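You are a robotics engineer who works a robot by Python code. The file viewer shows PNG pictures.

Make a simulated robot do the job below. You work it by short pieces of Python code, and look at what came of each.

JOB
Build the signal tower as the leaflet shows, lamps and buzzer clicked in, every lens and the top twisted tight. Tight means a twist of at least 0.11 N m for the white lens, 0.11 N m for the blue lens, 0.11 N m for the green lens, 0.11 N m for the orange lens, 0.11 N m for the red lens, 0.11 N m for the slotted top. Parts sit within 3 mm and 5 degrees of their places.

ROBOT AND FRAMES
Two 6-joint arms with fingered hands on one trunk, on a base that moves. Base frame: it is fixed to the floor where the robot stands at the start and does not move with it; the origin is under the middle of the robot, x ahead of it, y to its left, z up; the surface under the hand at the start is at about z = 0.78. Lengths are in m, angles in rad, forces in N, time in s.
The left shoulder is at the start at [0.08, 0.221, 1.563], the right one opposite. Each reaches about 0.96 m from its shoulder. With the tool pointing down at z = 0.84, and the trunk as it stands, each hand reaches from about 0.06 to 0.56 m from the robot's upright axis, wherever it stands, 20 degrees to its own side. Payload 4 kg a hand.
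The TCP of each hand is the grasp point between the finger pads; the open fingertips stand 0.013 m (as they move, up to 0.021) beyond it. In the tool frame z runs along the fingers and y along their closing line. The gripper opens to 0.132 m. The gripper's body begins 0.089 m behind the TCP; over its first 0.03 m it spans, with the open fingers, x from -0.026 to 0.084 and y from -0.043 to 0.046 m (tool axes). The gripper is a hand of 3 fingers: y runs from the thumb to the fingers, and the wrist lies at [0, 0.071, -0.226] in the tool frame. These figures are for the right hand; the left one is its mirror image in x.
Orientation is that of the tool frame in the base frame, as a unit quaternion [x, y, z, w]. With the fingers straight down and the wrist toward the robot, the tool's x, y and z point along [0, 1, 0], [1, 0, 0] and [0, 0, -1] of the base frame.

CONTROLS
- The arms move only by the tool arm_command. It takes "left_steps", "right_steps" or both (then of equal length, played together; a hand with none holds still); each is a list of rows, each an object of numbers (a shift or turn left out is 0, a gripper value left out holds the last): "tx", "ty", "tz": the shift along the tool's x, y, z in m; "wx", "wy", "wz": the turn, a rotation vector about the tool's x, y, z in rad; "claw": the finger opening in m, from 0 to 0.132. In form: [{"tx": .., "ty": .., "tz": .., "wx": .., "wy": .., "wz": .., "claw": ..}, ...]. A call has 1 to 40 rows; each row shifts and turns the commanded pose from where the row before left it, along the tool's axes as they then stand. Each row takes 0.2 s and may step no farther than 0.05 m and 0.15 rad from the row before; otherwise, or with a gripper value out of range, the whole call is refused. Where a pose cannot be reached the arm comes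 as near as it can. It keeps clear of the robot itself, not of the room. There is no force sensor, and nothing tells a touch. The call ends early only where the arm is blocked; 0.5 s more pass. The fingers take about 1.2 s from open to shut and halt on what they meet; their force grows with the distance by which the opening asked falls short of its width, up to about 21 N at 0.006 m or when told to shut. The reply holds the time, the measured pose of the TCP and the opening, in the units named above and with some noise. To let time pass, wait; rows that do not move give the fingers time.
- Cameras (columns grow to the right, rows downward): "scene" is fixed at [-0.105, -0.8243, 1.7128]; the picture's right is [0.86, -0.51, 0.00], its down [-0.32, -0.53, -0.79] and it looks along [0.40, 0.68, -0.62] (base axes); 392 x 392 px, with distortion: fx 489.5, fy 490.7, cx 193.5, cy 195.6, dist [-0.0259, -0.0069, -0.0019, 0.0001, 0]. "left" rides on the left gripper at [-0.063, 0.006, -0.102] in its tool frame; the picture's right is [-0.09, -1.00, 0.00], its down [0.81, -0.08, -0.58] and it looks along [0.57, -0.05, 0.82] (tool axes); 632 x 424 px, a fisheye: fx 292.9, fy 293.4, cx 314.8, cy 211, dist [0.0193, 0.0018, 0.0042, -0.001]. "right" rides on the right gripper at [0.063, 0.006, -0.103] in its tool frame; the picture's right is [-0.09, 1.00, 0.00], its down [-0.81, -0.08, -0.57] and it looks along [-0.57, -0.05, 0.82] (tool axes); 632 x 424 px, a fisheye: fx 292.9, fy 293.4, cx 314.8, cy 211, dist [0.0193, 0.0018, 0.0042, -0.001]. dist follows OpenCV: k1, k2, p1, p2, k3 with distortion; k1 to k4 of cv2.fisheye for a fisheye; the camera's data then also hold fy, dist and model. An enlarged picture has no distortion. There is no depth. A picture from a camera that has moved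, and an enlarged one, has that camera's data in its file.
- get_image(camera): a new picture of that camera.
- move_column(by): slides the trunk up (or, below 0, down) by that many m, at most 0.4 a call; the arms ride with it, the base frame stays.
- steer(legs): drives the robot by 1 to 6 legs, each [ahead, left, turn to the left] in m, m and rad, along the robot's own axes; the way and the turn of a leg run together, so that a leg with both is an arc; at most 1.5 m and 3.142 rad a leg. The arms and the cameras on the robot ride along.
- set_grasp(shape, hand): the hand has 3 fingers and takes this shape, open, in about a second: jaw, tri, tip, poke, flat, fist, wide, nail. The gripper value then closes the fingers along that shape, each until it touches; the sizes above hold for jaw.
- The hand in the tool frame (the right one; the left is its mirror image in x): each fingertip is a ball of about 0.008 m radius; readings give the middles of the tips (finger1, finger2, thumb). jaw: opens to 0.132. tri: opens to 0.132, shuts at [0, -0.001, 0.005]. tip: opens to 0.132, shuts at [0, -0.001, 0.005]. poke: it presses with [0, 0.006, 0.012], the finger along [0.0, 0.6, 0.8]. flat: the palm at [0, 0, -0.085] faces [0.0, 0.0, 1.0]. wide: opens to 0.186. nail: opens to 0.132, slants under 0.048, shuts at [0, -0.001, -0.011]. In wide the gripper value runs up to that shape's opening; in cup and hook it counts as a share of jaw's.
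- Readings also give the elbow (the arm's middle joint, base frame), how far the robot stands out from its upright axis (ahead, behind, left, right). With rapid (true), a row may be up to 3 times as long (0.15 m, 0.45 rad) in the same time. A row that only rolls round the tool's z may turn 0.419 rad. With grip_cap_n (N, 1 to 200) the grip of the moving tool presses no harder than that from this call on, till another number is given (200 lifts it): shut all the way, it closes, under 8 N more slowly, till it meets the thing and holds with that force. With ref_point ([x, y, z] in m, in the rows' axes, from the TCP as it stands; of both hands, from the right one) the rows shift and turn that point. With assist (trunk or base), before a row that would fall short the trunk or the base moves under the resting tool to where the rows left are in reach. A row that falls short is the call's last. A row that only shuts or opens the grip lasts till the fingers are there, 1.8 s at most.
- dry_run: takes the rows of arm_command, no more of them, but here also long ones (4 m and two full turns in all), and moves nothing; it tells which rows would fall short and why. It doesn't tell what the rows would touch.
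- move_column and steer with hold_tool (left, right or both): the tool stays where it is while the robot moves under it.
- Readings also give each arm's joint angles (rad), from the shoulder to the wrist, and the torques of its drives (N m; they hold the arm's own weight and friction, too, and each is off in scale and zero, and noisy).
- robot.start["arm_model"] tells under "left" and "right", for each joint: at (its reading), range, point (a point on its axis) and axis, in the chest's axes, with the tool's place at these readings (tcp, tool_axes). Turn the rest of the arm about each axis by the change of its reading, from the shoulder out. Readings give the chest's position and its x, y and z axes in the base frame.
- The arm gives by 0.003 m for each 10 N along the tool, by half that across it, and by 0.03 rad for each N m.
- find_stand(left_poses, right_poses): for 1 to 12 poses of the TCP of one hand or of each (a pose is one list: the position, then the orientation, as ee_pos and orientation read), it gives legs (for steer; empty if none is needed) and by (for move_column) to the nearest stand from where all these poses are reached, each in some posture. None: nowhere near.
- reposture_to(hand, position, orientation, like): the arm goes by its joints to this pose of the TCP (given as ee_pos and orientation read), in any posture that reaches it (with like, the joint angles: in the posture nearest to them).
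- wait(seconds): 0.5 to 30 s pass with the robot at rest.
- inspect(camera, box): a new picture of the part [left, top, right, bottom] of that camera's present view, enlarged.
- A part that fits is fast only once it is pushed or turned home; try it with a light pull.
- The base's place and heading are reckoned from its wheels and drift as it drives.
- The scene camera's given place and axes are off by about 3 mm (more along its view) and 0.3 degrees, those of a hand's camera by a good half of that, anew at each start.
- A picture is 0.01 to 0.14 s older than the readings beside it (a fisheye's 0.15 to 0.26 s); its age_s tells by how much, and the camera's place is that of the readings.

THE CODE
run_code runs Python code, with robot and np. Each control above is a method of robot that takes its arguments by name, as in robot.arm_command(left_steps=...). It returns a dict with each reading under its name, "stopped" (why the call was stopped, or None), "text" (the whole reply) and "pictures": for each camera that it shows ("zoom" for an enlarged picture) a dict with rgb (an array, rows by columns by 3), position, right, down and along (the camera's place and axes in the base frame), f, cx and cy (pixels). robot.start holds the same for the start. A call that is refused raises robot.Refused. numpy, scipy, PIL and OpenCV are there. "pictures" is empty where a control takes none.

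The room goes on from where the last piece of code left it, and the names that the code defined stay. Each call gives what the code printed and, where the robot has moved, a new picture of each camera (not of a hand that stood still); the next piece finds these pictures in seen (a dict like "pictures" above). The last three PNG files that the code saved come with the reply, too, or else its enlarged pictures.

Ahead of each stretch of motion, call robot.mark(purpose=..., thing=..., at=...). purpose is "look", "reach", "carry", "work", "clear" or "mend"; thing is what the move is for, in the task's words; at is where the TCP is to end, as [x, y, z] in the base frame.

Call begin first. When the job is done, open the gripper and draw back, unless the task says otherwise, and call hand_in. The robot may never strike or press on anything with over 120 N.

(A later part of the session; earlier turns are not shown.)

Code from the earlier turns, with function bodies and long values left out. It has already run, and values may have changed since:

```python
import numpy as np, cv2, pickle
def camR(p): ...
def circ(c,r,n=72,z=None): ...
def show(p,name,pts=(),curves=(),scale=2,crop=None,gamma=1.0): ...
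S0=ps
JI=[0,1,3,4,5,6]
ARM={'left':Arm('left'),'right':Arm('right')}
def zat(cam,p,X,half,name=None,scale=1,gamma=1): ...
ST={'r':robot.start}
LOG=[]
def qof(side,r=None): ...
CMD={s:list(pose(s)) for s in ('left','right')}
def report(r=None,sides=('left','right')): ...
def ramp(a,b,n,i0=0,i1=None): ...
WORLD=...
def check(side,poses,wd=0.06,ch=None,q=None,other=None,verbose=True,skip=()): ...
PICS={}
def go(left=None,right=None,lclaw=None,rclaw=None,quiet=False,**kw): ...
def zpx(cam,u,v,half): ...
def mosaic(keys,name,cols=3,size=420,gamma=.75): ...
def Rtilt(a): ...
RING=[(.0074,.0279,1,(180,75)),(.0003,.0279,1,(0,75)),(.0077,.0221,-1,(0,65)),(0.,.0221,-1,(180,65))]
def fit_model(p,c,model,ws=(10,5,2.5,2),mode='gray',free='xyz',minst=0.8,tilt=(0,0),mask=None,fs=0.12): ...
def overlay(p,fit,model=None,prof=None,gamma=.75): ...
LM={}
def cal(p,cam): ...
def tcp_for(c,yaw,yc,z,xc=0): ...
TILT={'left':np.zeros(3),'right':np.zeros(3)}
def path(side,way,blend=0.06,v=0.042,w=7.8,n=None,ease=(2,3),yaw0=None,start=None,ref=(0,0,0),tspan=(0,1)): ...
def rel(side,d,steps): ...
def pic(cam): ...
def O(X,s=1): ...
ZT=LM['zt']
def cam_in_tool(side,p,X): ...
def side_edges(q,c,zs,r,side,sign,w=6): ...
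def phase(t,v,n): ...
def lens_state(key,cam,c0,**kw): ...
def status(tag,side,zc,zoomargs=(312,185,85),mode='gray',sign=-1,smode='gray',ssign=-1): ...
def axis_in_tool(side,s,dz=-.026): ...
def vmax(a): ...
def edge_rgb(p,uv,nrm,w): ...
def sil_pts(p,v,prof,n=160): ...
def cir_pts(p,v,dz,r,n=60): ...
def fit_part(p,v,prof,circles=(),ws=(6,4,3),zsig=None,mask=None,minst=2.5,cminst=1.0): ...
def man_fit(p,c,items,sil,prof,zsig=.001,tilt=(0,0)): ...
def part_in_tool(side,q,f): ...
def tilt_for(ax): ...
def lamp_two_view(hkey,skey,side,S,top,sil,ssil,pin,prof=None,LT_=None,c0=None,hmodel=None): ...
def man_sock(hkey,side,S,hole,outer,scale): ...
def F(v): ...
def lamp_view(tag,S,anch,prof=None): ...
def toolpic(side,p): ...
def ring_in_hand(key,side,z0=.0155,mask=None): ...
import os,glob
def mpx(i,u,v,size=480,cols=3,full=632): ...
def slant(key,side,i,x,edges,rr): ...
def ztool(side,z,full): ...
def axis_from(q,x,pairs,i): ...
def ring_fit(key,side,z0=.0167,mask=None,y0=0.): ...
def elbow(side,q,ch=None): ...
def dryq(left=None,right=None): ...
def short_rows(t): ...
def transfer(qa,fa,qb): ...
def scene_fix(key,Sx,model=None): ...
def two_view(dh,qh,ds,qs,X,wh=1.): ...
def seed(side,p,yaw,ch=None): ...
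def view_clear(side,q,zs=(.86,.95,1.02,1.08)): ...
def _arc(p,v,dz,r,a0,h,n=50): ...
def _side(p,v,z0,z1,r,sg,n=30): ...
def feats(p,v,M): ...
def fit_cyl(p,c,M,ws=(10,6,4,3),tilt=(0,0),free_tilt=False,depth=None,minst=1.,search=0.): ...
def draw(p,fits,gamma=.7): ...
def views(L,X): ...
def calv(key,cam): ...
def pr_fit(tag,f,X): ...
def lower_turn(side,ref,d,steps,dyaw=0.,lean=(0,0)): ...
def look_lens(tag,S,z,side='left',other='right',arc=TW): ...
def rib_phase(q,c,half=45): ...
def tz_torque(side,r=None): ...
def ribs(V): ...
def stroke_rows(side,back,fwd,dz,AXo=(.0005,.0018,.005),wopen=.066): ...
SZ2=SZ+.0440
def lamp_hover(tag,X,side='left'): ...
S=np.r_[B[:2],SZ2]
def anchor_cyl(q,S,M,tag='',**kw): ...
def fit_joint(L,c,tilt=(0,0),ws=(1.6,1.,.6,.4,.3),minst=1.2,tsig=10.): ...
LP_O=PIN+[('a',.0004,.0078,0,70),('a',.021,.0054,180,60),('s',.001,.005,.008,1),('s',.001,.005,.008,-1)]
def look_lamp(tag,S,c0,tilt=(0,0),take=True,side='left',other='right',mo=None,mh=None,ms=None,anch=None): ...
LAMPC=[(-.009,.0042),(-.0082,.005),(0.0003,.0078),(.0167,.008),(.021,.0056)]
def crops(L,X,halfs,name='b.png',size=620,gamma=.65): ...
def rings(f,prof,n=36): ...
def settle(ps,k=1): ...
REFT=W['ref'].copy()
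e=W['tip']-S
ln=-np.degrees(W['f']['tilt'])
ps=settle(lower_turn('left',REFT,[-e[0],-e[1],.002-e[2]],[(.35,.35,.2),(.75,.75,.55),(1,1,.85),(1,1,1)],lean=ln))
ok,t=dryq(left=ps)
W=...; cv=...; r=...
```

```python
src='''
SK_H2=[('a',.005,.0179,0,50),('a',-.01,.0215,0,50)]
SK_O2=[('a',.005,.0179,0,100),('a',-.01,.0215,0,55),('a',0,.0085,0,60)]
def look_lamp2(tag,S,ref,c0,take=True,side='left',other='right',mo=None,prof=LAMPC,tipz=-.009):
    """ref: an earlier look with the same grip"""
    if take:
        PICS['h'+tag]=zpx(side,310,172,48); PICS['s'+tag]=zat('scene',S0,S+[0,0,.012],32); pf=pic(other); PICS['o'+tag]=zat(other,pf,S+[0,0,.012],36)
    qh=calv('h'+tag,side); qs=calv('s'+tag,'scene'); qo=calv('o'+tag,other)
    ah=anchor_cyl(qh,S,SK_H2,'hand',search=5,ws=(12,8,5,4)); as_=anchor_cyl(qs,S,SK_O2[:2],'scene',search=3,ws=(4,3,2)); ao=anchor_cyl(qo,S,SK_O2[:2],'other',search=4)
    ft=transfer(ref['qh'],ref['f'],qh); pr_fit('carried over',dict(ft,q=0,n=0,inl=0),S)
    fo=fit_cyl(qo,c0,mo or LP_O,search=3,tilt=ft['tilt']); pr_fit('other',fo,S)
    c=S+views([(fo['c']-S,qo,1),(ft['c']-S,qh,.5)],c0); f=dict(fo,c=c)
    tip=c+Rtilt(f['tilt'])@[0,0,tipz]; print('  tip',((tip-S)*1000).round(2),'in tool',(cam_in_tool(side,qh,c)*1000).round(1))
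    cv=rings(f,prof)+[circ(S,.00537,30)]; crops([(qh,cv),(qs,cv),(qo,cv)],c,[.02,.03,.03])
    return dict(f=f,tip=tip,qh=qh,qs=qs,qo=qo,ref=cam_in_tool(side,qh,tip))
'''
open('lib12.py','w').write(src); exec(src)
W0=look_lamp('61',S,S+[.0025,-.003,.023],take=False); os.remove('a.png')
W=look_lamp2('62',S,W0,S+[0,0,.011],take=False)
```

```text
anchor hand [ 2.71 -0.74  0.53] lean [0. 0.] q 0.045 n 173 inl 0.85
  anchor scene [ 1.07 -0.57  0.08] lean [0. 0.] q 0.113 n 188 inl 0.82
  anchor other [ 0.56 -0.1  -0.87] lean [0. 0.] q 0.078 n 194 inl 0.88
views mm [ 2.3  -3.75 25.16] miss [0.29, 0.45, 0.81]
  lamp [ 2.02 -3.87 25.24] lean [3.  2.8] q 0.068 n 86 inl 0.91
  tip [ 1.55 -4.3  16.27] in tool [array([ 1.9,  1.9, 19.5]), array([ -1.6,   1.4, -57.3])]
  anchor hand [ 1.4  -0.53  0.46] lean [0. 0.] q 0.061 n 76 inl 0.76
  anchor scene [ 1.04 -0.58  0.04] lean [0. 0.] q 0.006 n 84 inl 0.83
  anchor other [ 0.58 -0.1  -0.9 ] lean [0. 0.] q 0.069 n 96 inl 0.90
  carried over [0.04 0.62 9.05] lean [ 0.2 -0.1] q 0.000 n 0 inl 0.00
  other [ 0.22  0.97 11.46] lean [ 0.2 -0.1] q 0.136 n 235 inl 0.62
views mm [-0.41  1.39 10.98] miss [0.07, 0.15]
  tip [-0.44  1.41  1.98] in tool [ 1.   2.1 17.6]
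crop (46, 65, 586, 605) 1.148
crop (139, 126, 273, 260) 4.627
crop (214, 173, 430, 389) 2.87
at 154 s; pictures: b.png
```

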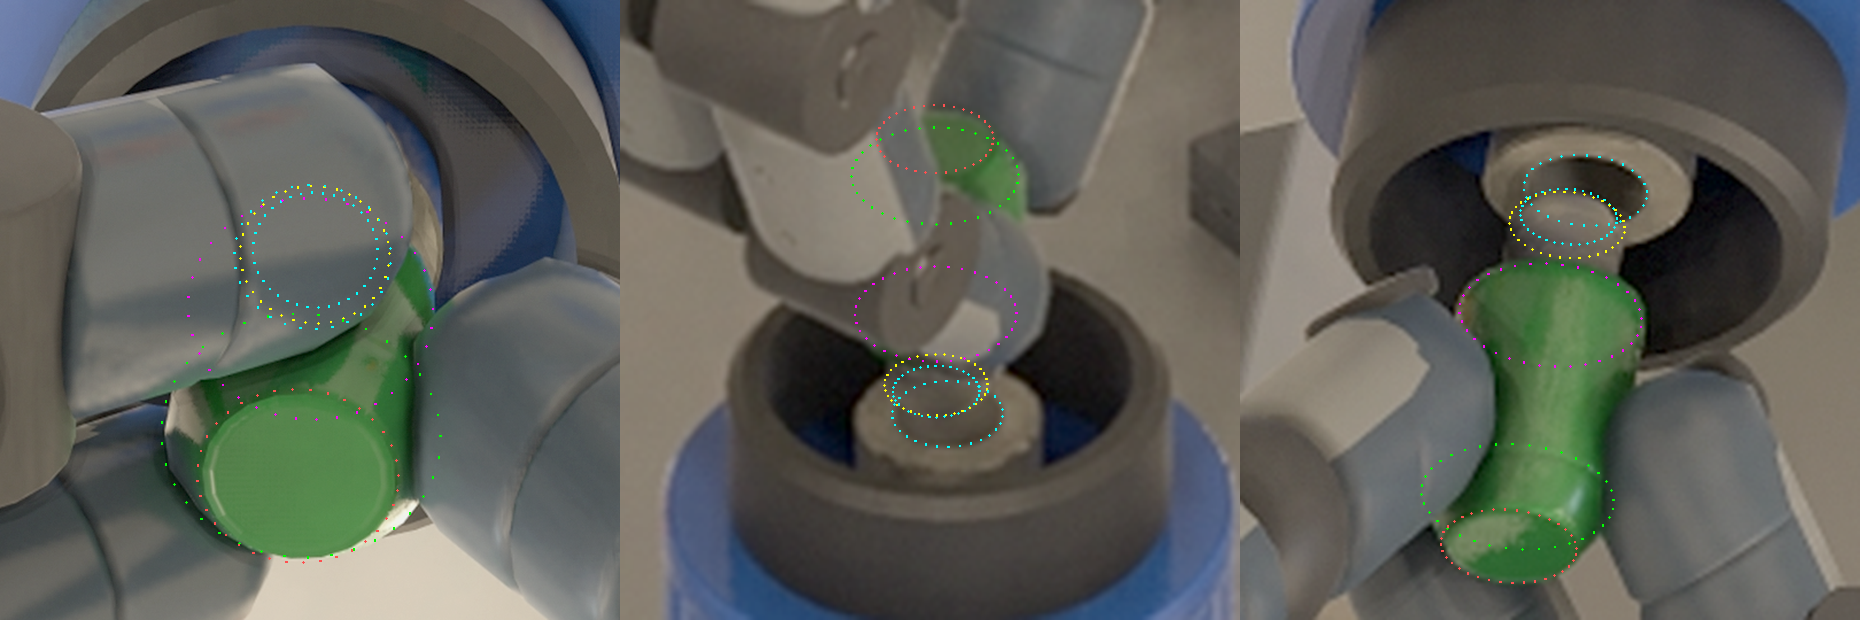

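```python
ps=settle(rel('left',[0,-.0012,-.0068],[(1,1,.05),(1,1,.25),(1,1,.6),(1,1,1)]))
robot.mark(purpose='carry',thing='green lamp',at=list(map(float,ps[-1][0])))
r=go(left=ps,grip_cap_n=15)
LP_O2=[('a',.0004,.0078,0,70),('a',.021,.0054,180,60),('a',.021,.0054,0,60),('s',.001,.005,.008,1),('s',.001,.005,.008,-1)]
W=look_lamp2('63',S,W0,S+[0,0,.0042],mo=LP_O2)
```

```text
t 155.5 stopped None chest [0.2845, 0.1016, 1.5632] base [0.2822, 0.1037, 0.003]
 left: p [0.442  0.1115 0.9284] yaw -157.5 tilt [-2.13  1.15] w 0.0073 | meas-cmd mm [ 4.4 -2.7 -1. ] rot deg [0.43 0.05 0.35]
    tips [[-0.0113, 0.0053, 0.0046], [0.0122, 0.0114, 0.0058], [0.0003, -0.0122, 0.0037]] q [-1.487 -0.37   1.927 -0.641 -1.772 -1.335] tq [ 0.53  2.4   9.   -0.59 -0.12  0.15]
  anchor hand [ 0.01 -0.82  0.36] lean [0. 0.] q 0.066 n 77 inl 0.77
  anchor scene [ 1.03 -0.59  0.03] lean [0. 0.] q 0.010 n 95 inl 0.92
  anchor other [ 0.59 -0.05 -0.88] lean [0. 0.] q 0.065 n 97 inl 0.87
  carried over [ 0.51 -0.33  2.78] lean [ 0.2 -0.1] q 0.000 n 0 inl 0.00
  other [0.05 0.11 4.21] lean [ 0.2 -0.1] q 0.189 n 187 inl 0.63
views mm [0.14 0.16 4.21] miss [0.09, 0.18]
  tip [ 0.11  0.17 -4.79] in tool [ 1.3  2.1 18.1]
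crop (47, 66, 585, 604) 1.152
crop (143, 141, 275, 273) 4.697
crop (223, 147, 437, 361) 2.897
at 156 s; pictures: scene, left, b.png
```

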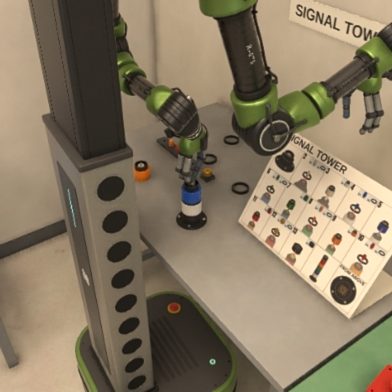

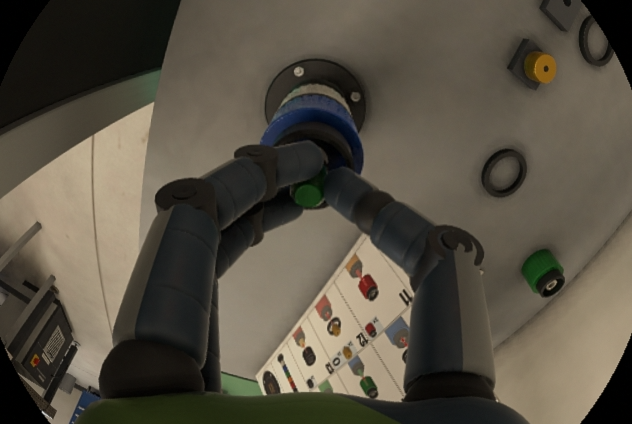

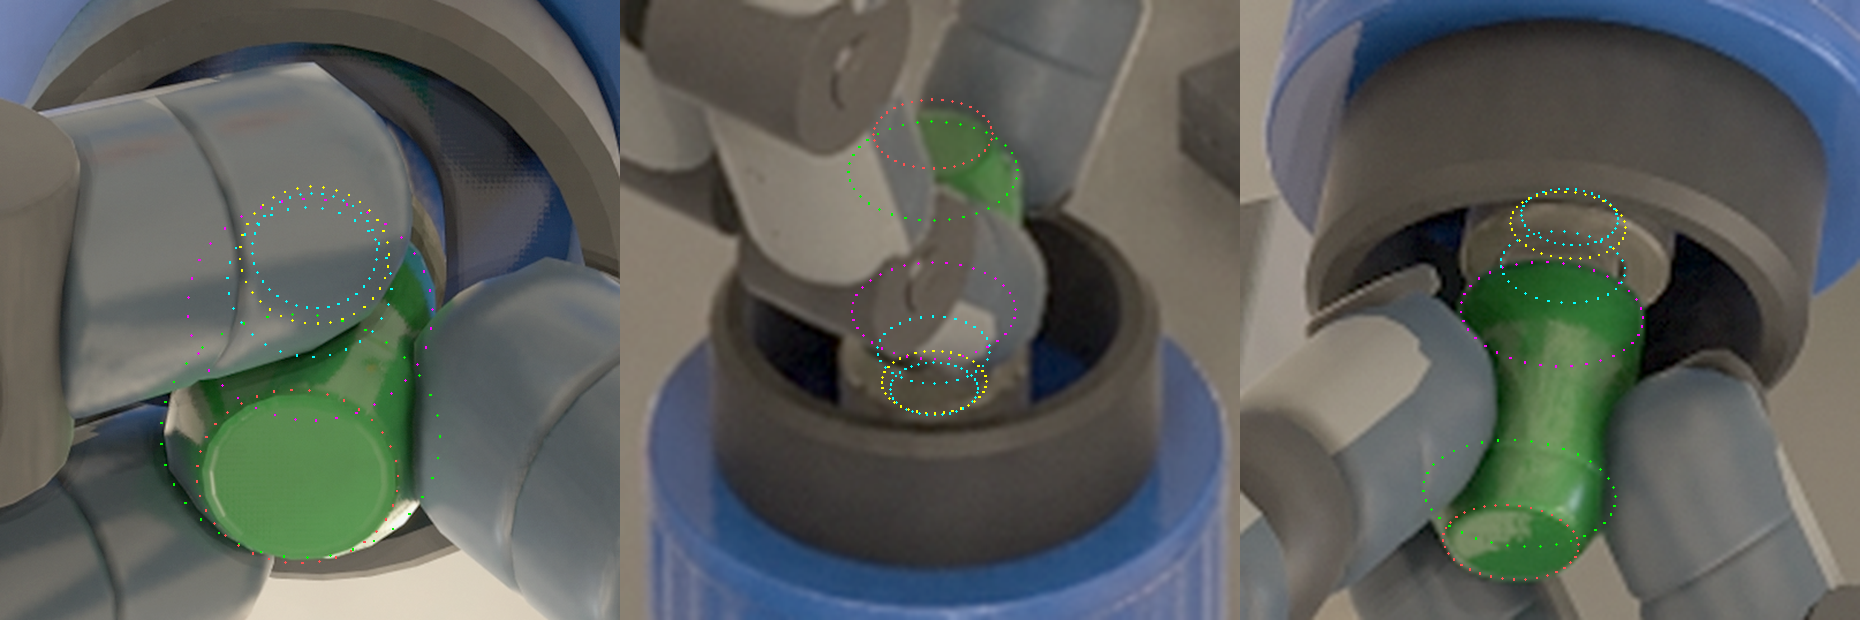

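```python
PRE=[CMD['left'][0].copy(),CMD['left'][1].copy()]
ps=settle(rel('left',[0,0,-.0102],[.25,.5,.75,1]),2)
robot.mark(purpose='work',thing='green lamp',at=list(map(float,ps[-1][0])))
r=go(left=ps,grip_cap_n=20)
W=look_lamp2('64',S,W0,S+[0,0,.0005],mo=LP_O2)
```

```text
t 156.8 stopped None chest [0.2857, 0.1022, 1.5637] base [0.2822, 0.1038, 0.003]
 left: p [0.4406 0.1135 0.9238] yaw -157.7 tilt [-2.06  0.83] w 0.0084 | meas-cmd mm [ 3.  -0.7  4.6] rot deg [ 0.11 -0.01  0.2 ]
    tips [[-0.0118, 0.0042, 0.0026], [0.012, 0.0103, 0.0044], [0.0003, -0.0122, 0.0037]] q [-1.487 -0.368  1.909 -0.641 -1.759 -1.323] tq [ 0.4  -0.57  4.09  0.84  0.74  0.49]
  anchor hand [2.11 0.17 0.3 ] lean [0. 0.] q 0.022 n 86 inl 0.86
  anchor scene [ 1.   -0.57  0.02] lean [0. 0.] q 0.010 n 90 inl 0.86
  anchor other [ 0.63 -0.05 -0.93] lean [0. 0.] q 0.065 n 88 inl 0.75
  carried over [ 0.09 -0.25 -2.51] lean [0. 0.] q 0.000 n 0 inl 0.00
  other [-0.   -0.22  0.34] lean [0. 0.] q 0.144 n 166 inl 0.52
views mm [-0.62  0.37 -0.25] miss [0.24, 0.47]
  tip [-0.62  0.37 -9.25] in tool [ 1.   2.4 17.3]
crop (41, 66, 583, 608) 1.144
crop (141, 149, 273, 281) 4.697
crop (228, 132, 442, 346) 2.897
at 157 s; pictures: scene, left, b.png
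```

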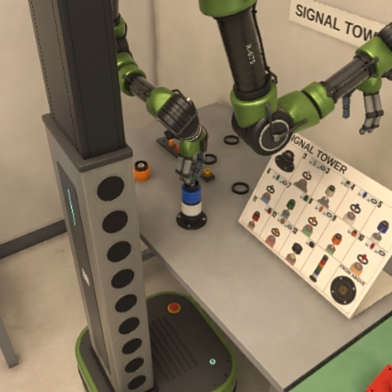

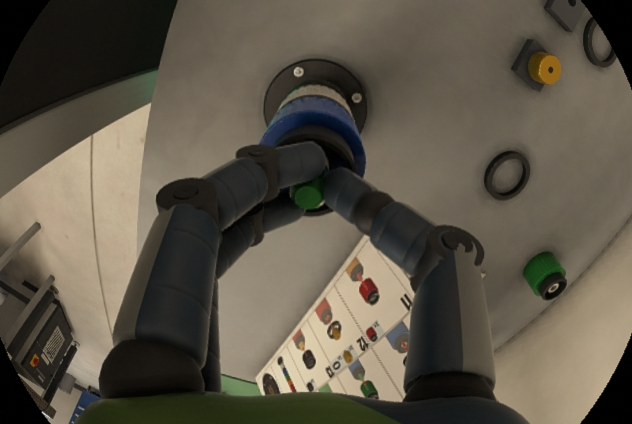

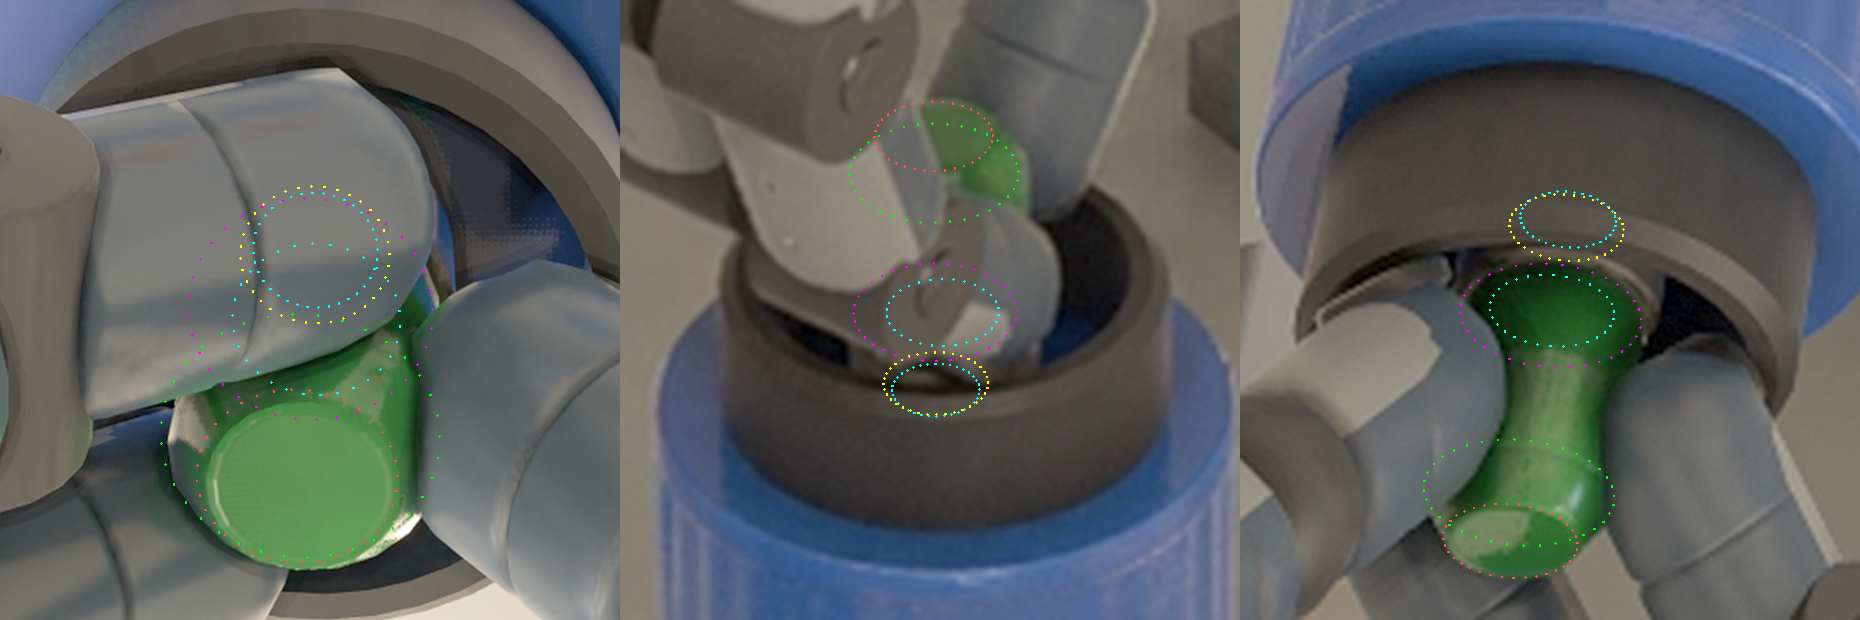

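```python
ps=settle(rel('left',[0,0,.0086],[.4,.75,1]),1)
robot.mark(purpose='work',thing='green lamp',at=list(map(float,ps[-1][0])))
r=go(left=ps,grip_cap_n=5)
W=look_lamp2('65',S,W0,S+[0,0,.001],mo=LP_O2)
```

```text
t 158.1 stopped None chest [0.2849, 0.1018, 1.5629] base [0.2822, 0.1036, 0.003]
 left: p [0.442  0.1148 0.9264] yaw -157.6 tilt [-2.09  0.99] w 0.0066 | meas-cmd mm [ 4.4  0.6 -1.4] rot deg [0.27 0.02 0.26]
    tips [[-0.012, 0.0057, 0.0057], [0.0122, 0.0126, 0.0052], [-0.0002, -0.0128, 0.0037]] q [-1.487 -0.37   1.92  -0.641 -1.766 -1.33 ] tq [ 0.71  2.28  9.48 -0.56 -0.31 -0.06]
  anchor hand [ 1.01 -0.91  0.58] lean [0. 0.] q 0.027 n 89 inl 0.89
  anchor scene [ 1.03 -0.58  0.04] lean [0. 0.] q 0.008 n 93 inl 0.90
  anchor other [ 0.63 -0.03 -0.92] lean [0. 0.] q 0.069 n 86 inl 0.75
  carried over [ 0.39  0.11 -0.2 ] lean [ 0.2 -0.1] q 0.000 n 0 inl 0.00
  other [ 0.16 -0.33  0.52] lean [ 0.2 -0.1] q 0.142 n 195 inl 0.74
views mm [ 0.06 -0.04  0.31] miss [0.21, 0.43]
  tip [ 0.04 -0.02 -8.69] in tool [ 1.9  2.3 19. ]
crop (46, 70, 580, 604) 1.161
crop (143, 148, 275, 280) 4.697
crop (226, 132, 440, 346) 2.897
at 158 s; pictures: scene, b.png
```

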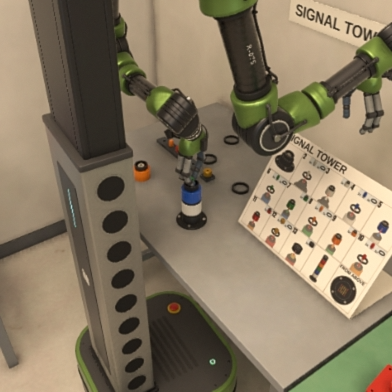

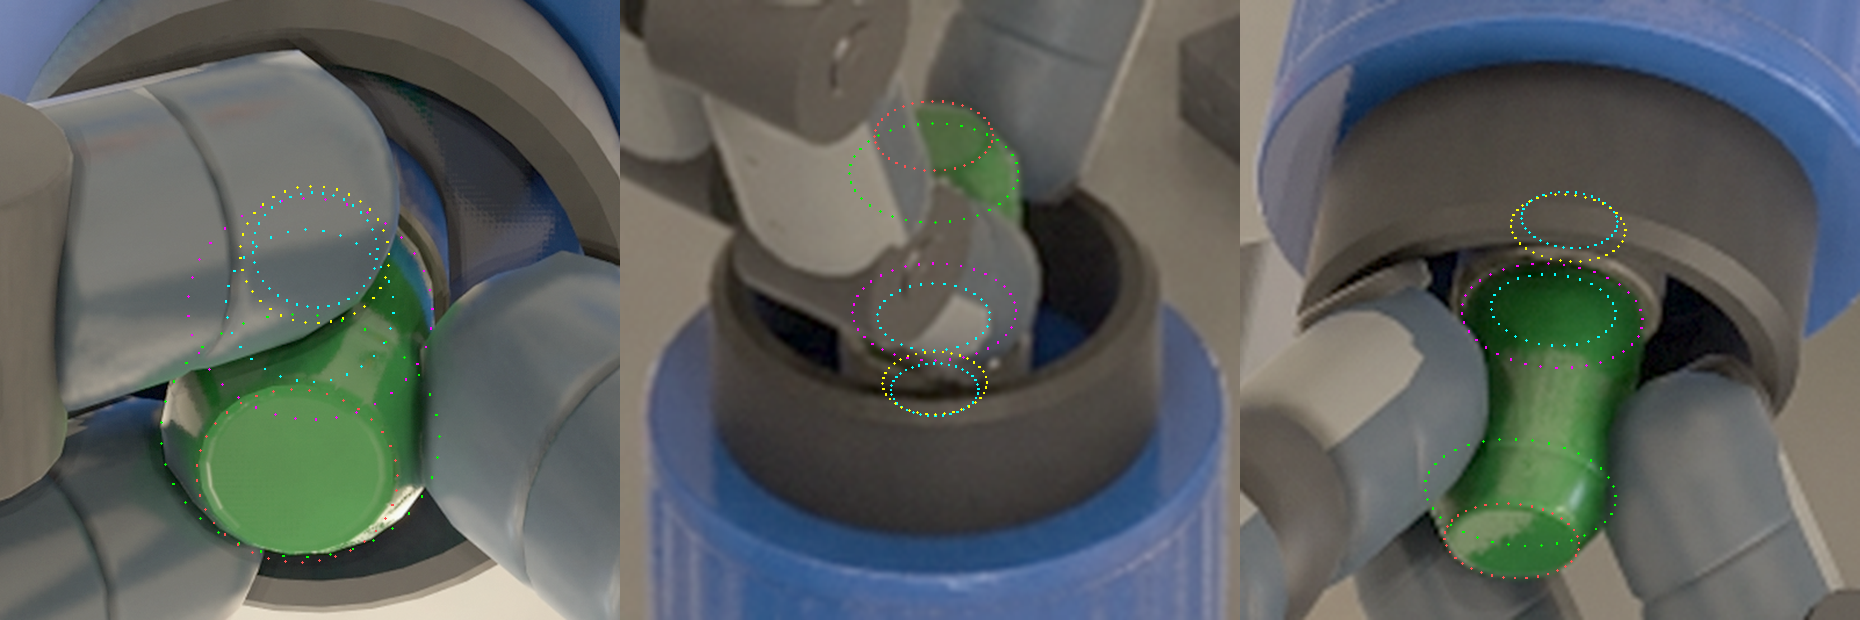

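```python
WORLD['tower'][2]=SZ2+.021
P,R=CMD['left']; TILT['left']=np.radians([-.7,0,0]); r4=np.r_[O(LM['r4'])[:2],ZT]
ps=[(P,R)]+settle(path('left',[(P[0]+.002,P[1],SZ2+.021+.035,-158),(.54,.135,SZ2+.021+.025,-160),tcp_for(r4,-160,.001,ZT+.040)],blend=[.012,.06],ease=(2,4)))
n=len(ps); check('left',ps,wd=.05); ok,t=dryq(left=ps); print(ok,t,n); print([np.round((p-S)*1000).tolist() for p,R in ps[:8]])
def ring_look(tag,X,side='left',z0=None):
    p=pic(side); PICS['h'+tag]=zat(side,p,X+[0,0,.004],95); q=cal(PICS['h'+tag],side)
    f=fit_model(q,X,RING,free='xyz',ws=(40,20,10,4,2)); a=cam_in_tool(side,q,f['c'])
    print('ring',f['c'].round(4),round(f['q'],3),[len(e) for e in f['E']],round(f['inl'],2),'in tool',(a*1000).round(2)); mosaic([overlay(q,f,RING)],'a.png',cols=1,size=632); return q,f,a
if ok:
    robot.mark(purpose='reach',thing='ring',at=list(map(float,ps[-1][0])))
    r=go(left=ps,lclaw=[.028]*4+ramp(.028,.066,n-4,0,4))
    q,f,a=ring_look('66',r4)
```

```text
left: n=13 ikerr 0.0000 margin 0.197 (5, 2) maxdq 0.16 qend [-0.7  -0.17  1.42 -0.71 -1.   -1.77] {'tower': (-0.004, 'finger', 0)}
True every row is in reach 13
[[-0.0, 3.0, 21.0], [0.0, 3.0, 30.0], [8.0, 5.0, 55.0], [45.0, 12.0, 52.0], [81.0, 20.0, 44.0], [113.0, 26.0, 26.0], [139.0, 32.0, -1.0], [162.0, 37.0, -30.0]]
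t 161.9 stopped None chest [0.2852, 0.1018, 1.5629] base [0.2822, 0.1037, 0.003]
 left: p [0.6499 0.1557 0.817 ] yaw -159.8 tilt [-0.89 -0.08] w 0.0652 | meas-cmd mm [ 3.5 -0.9 -1.6] rot deg [0.17 0.23 0.2 ]
    tips [[-0.0114, 0.0413, 0.0047], [0.0118, 0.0413, 0.0045], [0.0005, -0.0419, 0.004]] q [-0.707 -0.155  1.412 -0.71  -1.014 -1.765] tq [ 0.38  6.29  8.35 -0.7   0.14  0.14]
ring [0.6478 0.1543 0.7755] 0.089 [56, 36, 28, 47] 0.96 in tool [ 0.14  1.56 42.64]
at 162 s; pictures: scene, left, a.png
```

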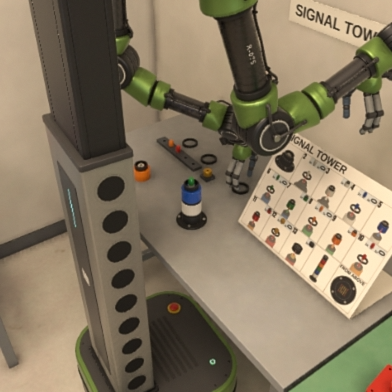

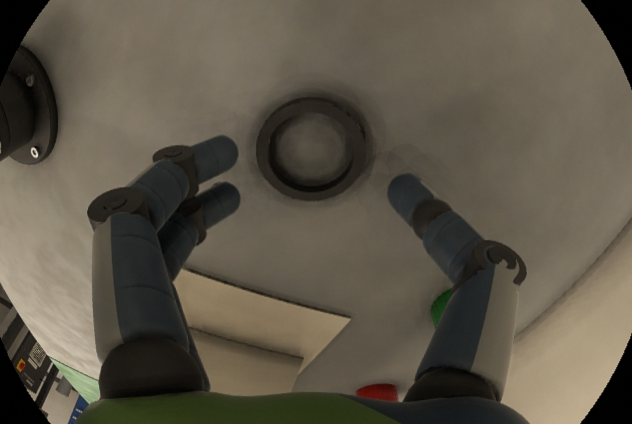

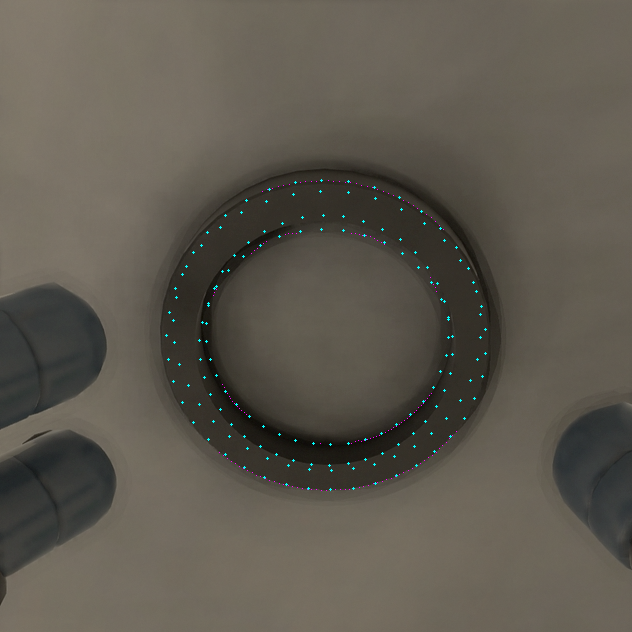

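```python
RTOP=[('a',.0076,.0278,180,80),('a',.0077,.0221,180,70),('a',.0077,.0221,0,70),('a',.0077,.0276,0,70)]
X=np.array([.6478,.1543,.778])
f=fit_cyl(q,X,RTOP,search=3,ws=(6,4,3,2),depth=.004,minst=.4); pr_fit('ring',f,X); a=cam_in_tool('left',q,f['c']); print((a*1000).round(2))
im=PICS['h66']['rgb'].astype(float); im=np.clip((im-10)/(90-10),0,1)**.8*255
pp=dict(q,rgb=im.astype(np.uint8))
show(pp,'a.png',curves=[circ(f['c']+[0,0,.0077],.0279,40),circ(f['c']+[0,0,.0077],.0221,40),circ(f['c'],.0279,40),circ(f['c'],.0221,40)],crop=(130,140,530,520),scale=2.6)
```

```text
ring [-1.2   2.06  1.02] lean [0. 0.] q 0.013 n 172 inl 0.98
[-2.18  2.02 39.17]
at 162 s; pictures: a.png
```

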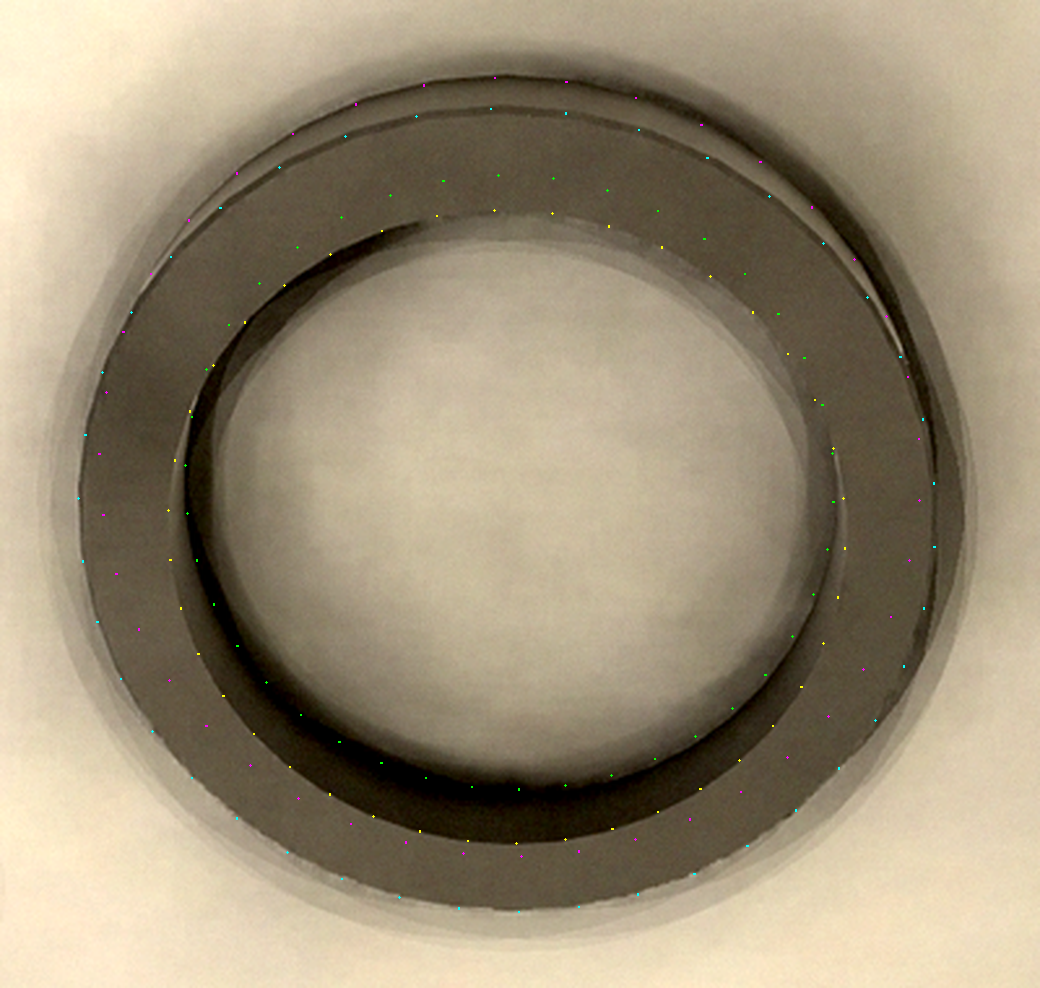

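```python
def ring_top(tag,X,side='left',take=True,free_tilt=False,tilt=(0,0),search=4,M=None):
    if take: PICS['h'+tag]=zpx(side,312,180,100)
    q=cal(PICS['h'+tag],side); f=fit_cyl(q,X,M or RTOP,search=search,ws=(8,6,4,3,2),depth=.004,minst=.4,free_tilt=free_tilt,tilt=tilt); pr_fit('ring',f,X)
    a,ax=part_in_tool(side,q,f); print('  in tool',(a*1000).round(2),np.degrees(ax[:2]).round(1))
    im=np.clip((q['rgb'].astype(float)-8)/(130-8),0,1)**.8*255
    show(dict(q,rgb=im.astype(np.uint8)),'a.png',curves=rings(f,[(.0077,.0279),(.0077,.0221),(0,.0279),(0,.0221)],40),crop=(60,70,570,560),scale=1.6); return q,f,a,ax
RX=f['c'].copy(); R=CMD['left'][1]; d=R@(a-np.array([0,.0008,.0138])); print(d)
ps=settle(rel('left',d,[(.45,.45,.2),(.9,.9,.5),(1,1,.76),(1,1,.93),(1,1,1)]))
robot.mark(purpose='reach',thing='ring',at=list(map(float,ps[-1][0])))
r=go(left=ps)
q,f,a,ax=ring_top('67',RX)
```

```text
[-0.0022  0.0015 -0.0254]
t 163.3 stopped None chest [0.285, 0.1018, 1.563] base [0.2822, 0.1037, 0.003]
 left: p [0.6476 0.1579 0.7953] yaw -159.8 tilt [-0.89 -0.08] w 0.0648 | meas-cmd mm [ 3.4 -0.3  2.1] rot deg [0.17 0.23 0.2 ]
    tips [[-0.0114, 0.0413, 0.0047], [0.0118, 0.0413, 0.0045], [0.0005, -0.0419, 0.004]] q [-0.707 -0.133  1.312 -0.747 -0.956 -1.702] tq [ 1.08  7.07  6.89 -0.41  0.18  0.16]
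  ring [ 0.09 -0.69 -0.73] lean [0. 0.] q 0.034 n 180 inl 1.02
  in tool [ 0.59  1.25 16.17] [-0.3  0.8]
at 163 s; pictures: scene, left, a.png
```

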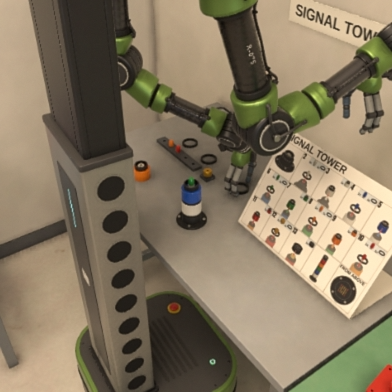

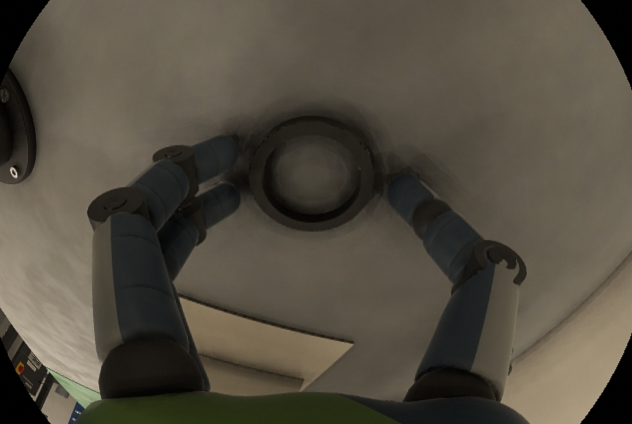

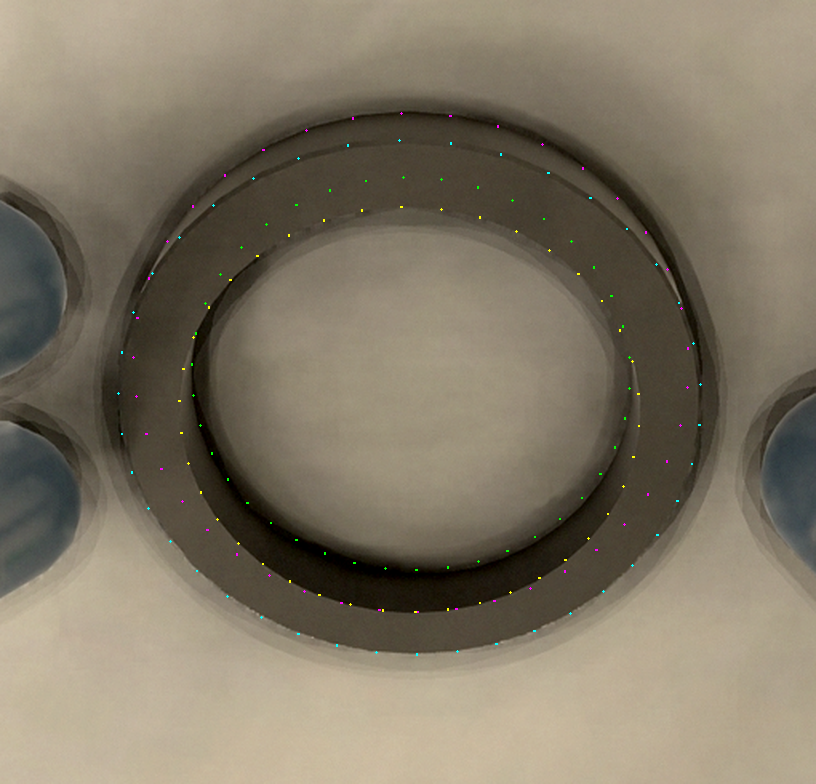

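```python
PICS['h43']=PICS['r43']; ring_top('43',np.array([.4716,-.3402,.7796]),side='right',take=False)
PICS['h42']=PICS['r42']; ring_top('42',np.array([.4703,-.3388,.7802]),side='right',take=False); os.remove('a.png')
for r_ in LOG[-3:]: print(np.array(r_['left_joint torques'])[JI],r_['left_ee_pos'])
def force_est(side,r1,r0):
    q=qof(side,r1); t,R,Ps,As=ARM[side].fk(q,True); J=np.cross(As,t-Ps); dt=np.array(r1[side+'_joint torques'])[JI]-np.array(r0[side+'_joint torques'])[JI]
    print('dtau',dt.round(2),'per 1 N up',(-J[:,2]).round(3))
force_est('left',LOG[-1],LOG[-2])
```

```text
ring [-0.06  0.11 -0.23] lean [0. 0.] q 0.004 n 198 inl 1.11
  in tool [-0.71  0.15 14.89] [-0.1  0.4]
  ring [-0.11  0.11 -0.31] lean [0. 0.] q 0.041 n 195 inl 1.10
  in tool [-0.17 -0.15 39.54] [-0.2  0.4]
[ 0.71  2.28  9.48 -0.56 -0.31 -0.06] [0.442, 0.1148, 0.9264]
[ 0.38  6.29  8.35 -0.7   0.14  0.14] [0.6499, 0.1557, 0.817]
[ 1.08  7.07  6.89 -0.41  0.18  0.16] [0.6476, 0.1579, 0.7953]
dtau [ 0.7   0.78 -1.46  0.29  0.04  0.02] per 1 N up [-0.001 -0.322 -0.334  0.056 -0.008  0.   ]
at 163 s; pictures: none, as the robot has not moved
```

```python
ps=rel('left',[0,0,-.0006],[1,1])
robot.mark(purpose='reach',thing='ring',at=list(map(float,ps[-1][0])))
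r=go(left=ps,lclaw=[None,0.],grip_cap_n=3)
T=np.array(r['left_fingertips'])*1000; print('dy',T[:2,1].mean()-T[2,1])
q,f,a,ax=ring_top('68',RX)
```

```text
t 164.6 stopped None chest [0.2848, 0.1017, 1.563] base [0.2822, 0.1037, 0.003]
 left: p [0.6481 0.1574 0.7958] yaw -159.7 tilt [-0.57 -0.02] w 0.0506 | meas-cmd mm [ 3.9 -0.8  3.2] rot deg [ 0.22 -0.08  0.27]
    tips [[-0.0123, 0.0308, 0.005], [0.0123, 0.0293, 0.0049], [0.0006, -0.0374, 0.0048]] q [-0.709 -0.133  1.314 -0.752 -0.956 -1.698] tq [ 0.73  4.48  6.23 -0.13 -0.12  0.05]
dy 67.45
  ring [1.77 2.06 1.  ] lean [0. 0.] q 0.038 n 147 inl 0.86
  in tool [-1.47 -1.41 14.66] [-0.2  0.5]
at 165 s; pictures: scene, left, a.png
```

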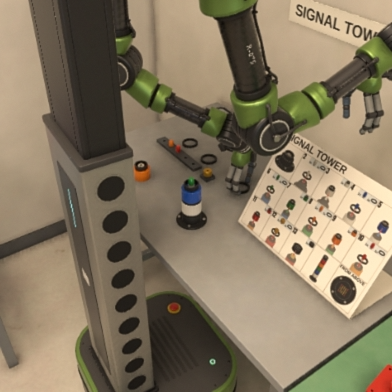

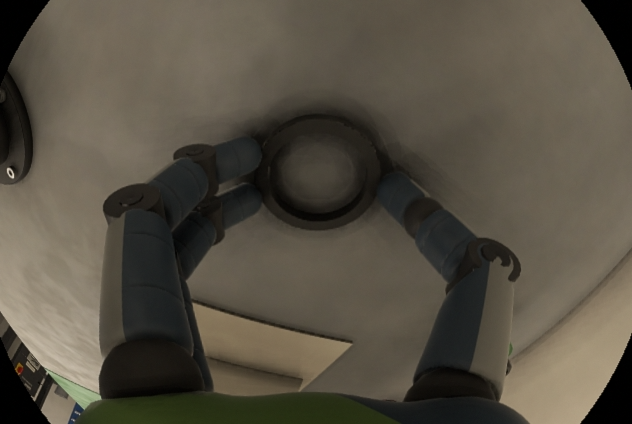

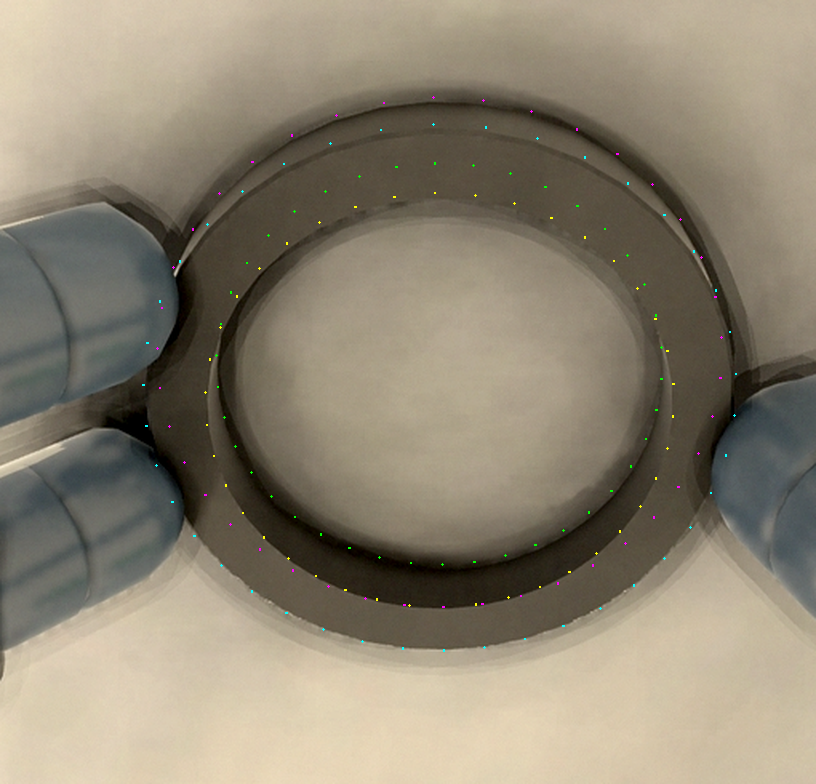

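```python
ps=rel('left',[0,0,.028],np.array([1.5,3,4.2,5.6,7.5,10,14,20,26,28,28])/28)
robot.mark(purpose='carry',thing='ring',at=list(map(float,ps[-1][0])))
r=go(left=ps,grip_cap_n=3)
T=np.array(r['left_fingertips'])*1000; print('dy',T[:2,1].mean()-T[2,1])
def ring_held(tag,side='left',take=True):
    if take: PICS['h'+tag]=zpx(side,312,180,100)
    q=cal(PICS['h'+tag],side); qt=toolpic(side,q); R7=camR(q)@camR(qt).T; best=None
    M=[('a',.0074,.0279,180,55),('a',.0003,.0279,0,55),('a',.0077,.0221,0,60),('a',.0005,.0221,180,55),('a',.0077,.0221,180,45)]
    for y,z,t in ((.002,.017,.13),(0,.0165,.1),(0,.015,0.)):
        c0=q['position']+R7@(np.array([0,y,z])-qt['position']); f=fit_cyl(q,c0,M,search=4,ws=(10,6,4,3,2),depth=.004,minst=.5,free_tilt=True,tilt=(R7@[0,t,-1])[:2])
        a,ax=part_in_tool(side,q,f); print('  ',(a*1000).round(2),np.degrees(ax[:2]).round(1),'q %.3f inl %.2f'%(f['q'],f['inl']))
        if best is None or f['inl']>best['inl']: best=f
    f=best; a,ax=part_in_tool(side,q,f); im=np.clip((q['rgb'].astype(float)-8)/(150-8),0,1)**.8*255
    show(dict(q,rgb=im.astype(np.uint8)),'a.png',curves=rings(f,[(.0077,.0279),(.0077,.0221),(0,.0279),(0,.0221)],40),crop=(60,70,570,560),scale=1.6); return q,f,a,ax
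qR,fR,a,ax=ring_held('69')
```

```text
t 167.0 stopped None chest [0.2852, 0.1018, 1.5629] base [0.2822, 0.1037, 0.003]
 left: p [0.6471 0.1578 0.8197] yaw -159.6 tilt [-0.99 -0.01] w 0.0497 | meas-cmd mm [ 2.9 -0.4 -0.9] rot deg [0.23 0.33 0.36]
    tips [[-0.0125, 0.0318, 0.0049], [0.0123, 0.0293, 0.0049], [0.0002, -0.0368, 0.004]] q [-0.705 -0.166  1.429 -0.707 -1.019 -1.772] tq [ 0.81  5.91  8.64 -0.49 -0.06  0.01]
dy 67.35
   [-1.14 -1.08 15.32] [-0.   0.6] q 0.041 inl 1.08
   [-1.14 -1.08 15.32] [-0.   0.6] q 0.039 inl 1.08
   [-1.14 -1.08 15.31] [-0.   0.6] q 0.039 inl 1.08
at 167 s; pictures: scene, left, a.png
```

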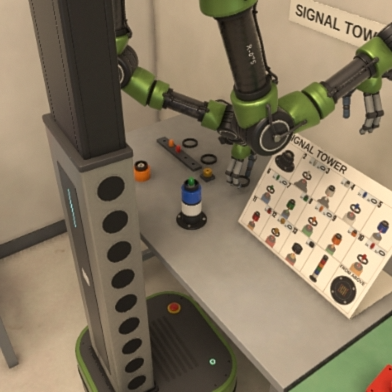

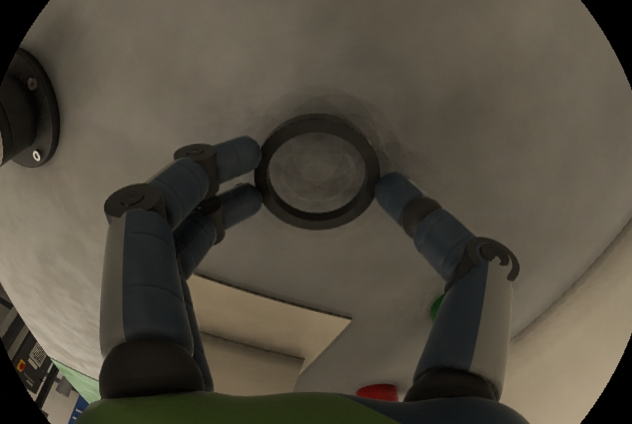

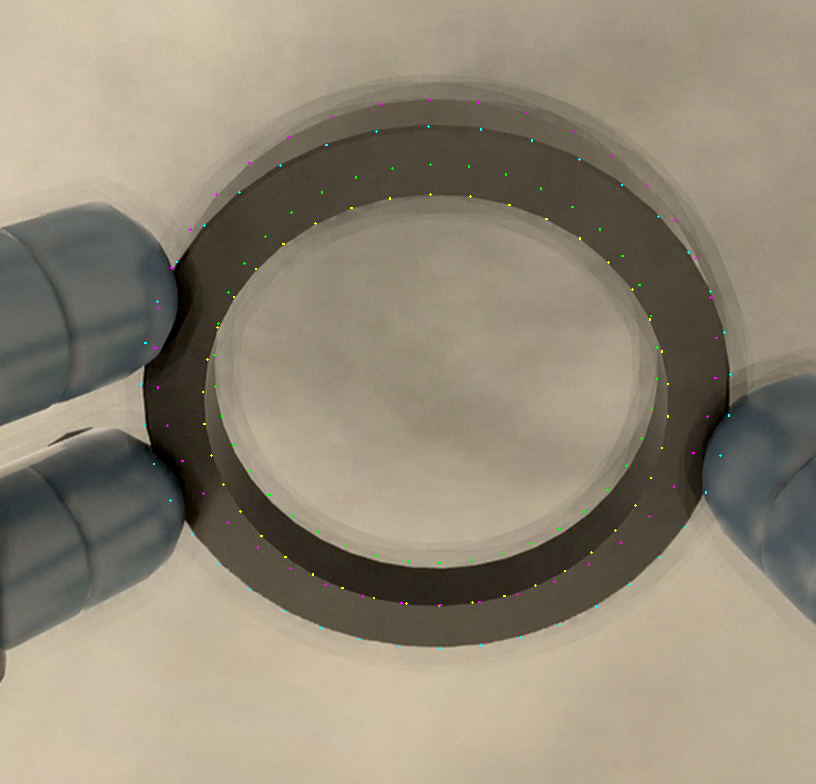

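```python
REFR=a.copy(); TILT['left']=tilt_for(ax); BIAS=np.array([-.0018,.0016,0]); P,R=CMD['left']; c0=P+R@REFR; A=S+BIAS
way=[(c0[0]-.03,c0[1]-.005,c0[2]+.07,-160),(.52,.13,SZ2+.038,-158),(A[0],A[1],SZ2+.036,-156),(A[0],A[1],SZ2+.0095,-156)]
ps=settle(path('left',way,blend=[.04,.05,.012],ref=REFR,ease=(3,5),v=.036))
check('left',ps,wd=.05); ok,t=dryq(left=ps); print(ok,t,[np.round((p+R@REFR-A)*1000).tolist() for p,R in ps[-8:]])
src='''
RG_O=[('a',.0074,.0279,180,35),('a',.0003,.0279,0,45),('a',.0077,.0221,0,45),('a',.0077,.0276,0,45)]
TW2=[('a',-.046,.0277,0,60),('s',-.043,-.02,.0279,1),('s',-.043,-.02,.0279,-1),('a',-.010,.0215,0,40)]
def look_ring(tag,S,qR,fR,z,side='left',other='right',take=True,mo=None,hm=None):
    if take:
        PICS['h'+tag]=zpx(side,312,180,100); PICS['s'+tag]=zat('scene',S0,S+[0,0,.0],32); pf=pic(other); PICS['o'+tag]=zat(other,pf,S+[0,0,.0],36)
    qh=calv('h'+tag,side); qs=calv('s'+tag,'scene'); qo=calv('o'+tag,other)
    ah=anchor_cyl(qh,S,hm or [('a',.004,.0212,180,55),('a',-.0105,.0275,0,45),('a',.005,.0179,180,70)],'hand',search=4,ws=(8,5,4,3)); as_=anchor_cyl(qs,S,TW2,'scene',search=3,ws=(4,3,2)); ao=anchor_cyl(qo,S,TW2,'other',search=4)
    ft=transfer(qR,fR,qh); pr_fit('carried over',dict(ft,q=0,n=0,inl=0),S); c0=S+[0,0,z]
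    fo=fit_cyl(qo,c0,mo or RG_O,search=4,tilt=ft['tilt']); fs=fit_cyl(qs,c0,RG_O,search=4,tilt=ft['tilt'],ws=(4,3,2)); pr_fit('other',fo,S); pr_fit('scene',fs,S)
    d=views([(fo['c']-S,qo,1),(ft['c']-S,qh,.7),(fs['c']-S,qs,.3)],c0); f=dict(c=S+d,tilt=ft['tilt'])
    cv=rings(f,[(.0077,.0279),(.0077,.0221),(0,.0279)],48)+[circ(S+[0,0,.005],.0179,40),circ(S+[0,0,-.01],.0215,40)]
    crops([(qh,cv),(qs,cv),(qo,cv)],S+[0,0,.004],[.042,.045,.045]); return dict(d=d,f=f,qh=qh,qs=qs,qo=qo)
'''
open('lib13.py','w').write(src); exec(src)
if ok:
    robot.mark(purpose='carry',thing='ring',at=list(map(float,ps[-1][0])))
    r=go(left=ps,grip_cap_n=3); T=np.array(r['left_fingertips'])*1000; print('dy',T[:2,1].mean()-T[2,1])
    U=look_ring('70',S,qR,fR,.0095)
```

```text
left: n=14 ikerr 0.0000 margin 0.180 (5, 9) maxdq 0.13 qend [-1.52 -0.38  1.94 -0.65 -1.79 -1.27] {'tower': (-0.006, 'finger', 11)}
True every row is in reach [[91.0, 20.0, 28.0], [60.0, 13.0, 36.0], [30.0, 6.0, 37.0], [8.0, 2.0, 36.0], [0.0, 0.0, 23.0], [0.0, 0.0, 13.0], [0.0, 0.0, 9.0], [0.0, 0.0, 9.0]]
t 170.4 stopped None chest [0.2849, 0.1021, 1.563] base [0.2823, 0.1037, 0.003]
 left: p [0.4393 0.1079 0.9352] yaw -155.8 tilt [-0.41 -0.01] w 0.0031 | meas-cmd mm [ 3.5 -3.   3.1] rot deg [ 0.24 -0.19  0.24]
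    tips [[-0.0117, 0.0078, 0.0048], [0.0118, 0.0035, 0.0047], [0.0, -0.0137, 0.0038]] q [-1.517 -0.365  1.934 -0.654 -1.805 -1.279] tq [ 0.41  0.91  6.    0.67  0.19 -0.01]
dy 19.35
  anchor hand [2.72 0.19 0.48] lean [0. 0.] q 0.187 n 99 inl 0.51
  anchor scene [ 1.3  -0.77 -0.01] lean [0. 0.] q 0.114 n 155 inl 0.76
  anchor other [ 0.59 -0.18 -0.98] lean [0. 0.] q 0.078 n 155 inl 0.93
  carried over [ 0.94 -1.92 11.53] lean [-0.  -0.3] q 0.000 n 0 inl 0.00
  other [-0.98  1.22 11.89] lean [-0.  -0.3] q 0.261 n 118 inl 0.32
  scene [-1.6   4.09 13.19] lean [-0.  -0.3] q 0.320 n 99 inl 0.24
views mm [-0.02  0.31 13.57] miss [0.85, 1.3, 3.48]
crop (83, 27, 581, 525) 1.245
crop (110, 83, 310, 283) 3.1
crop (166, 132, 492, 458) 1.902
at 170 s; pictures: scene, left, b.png
```

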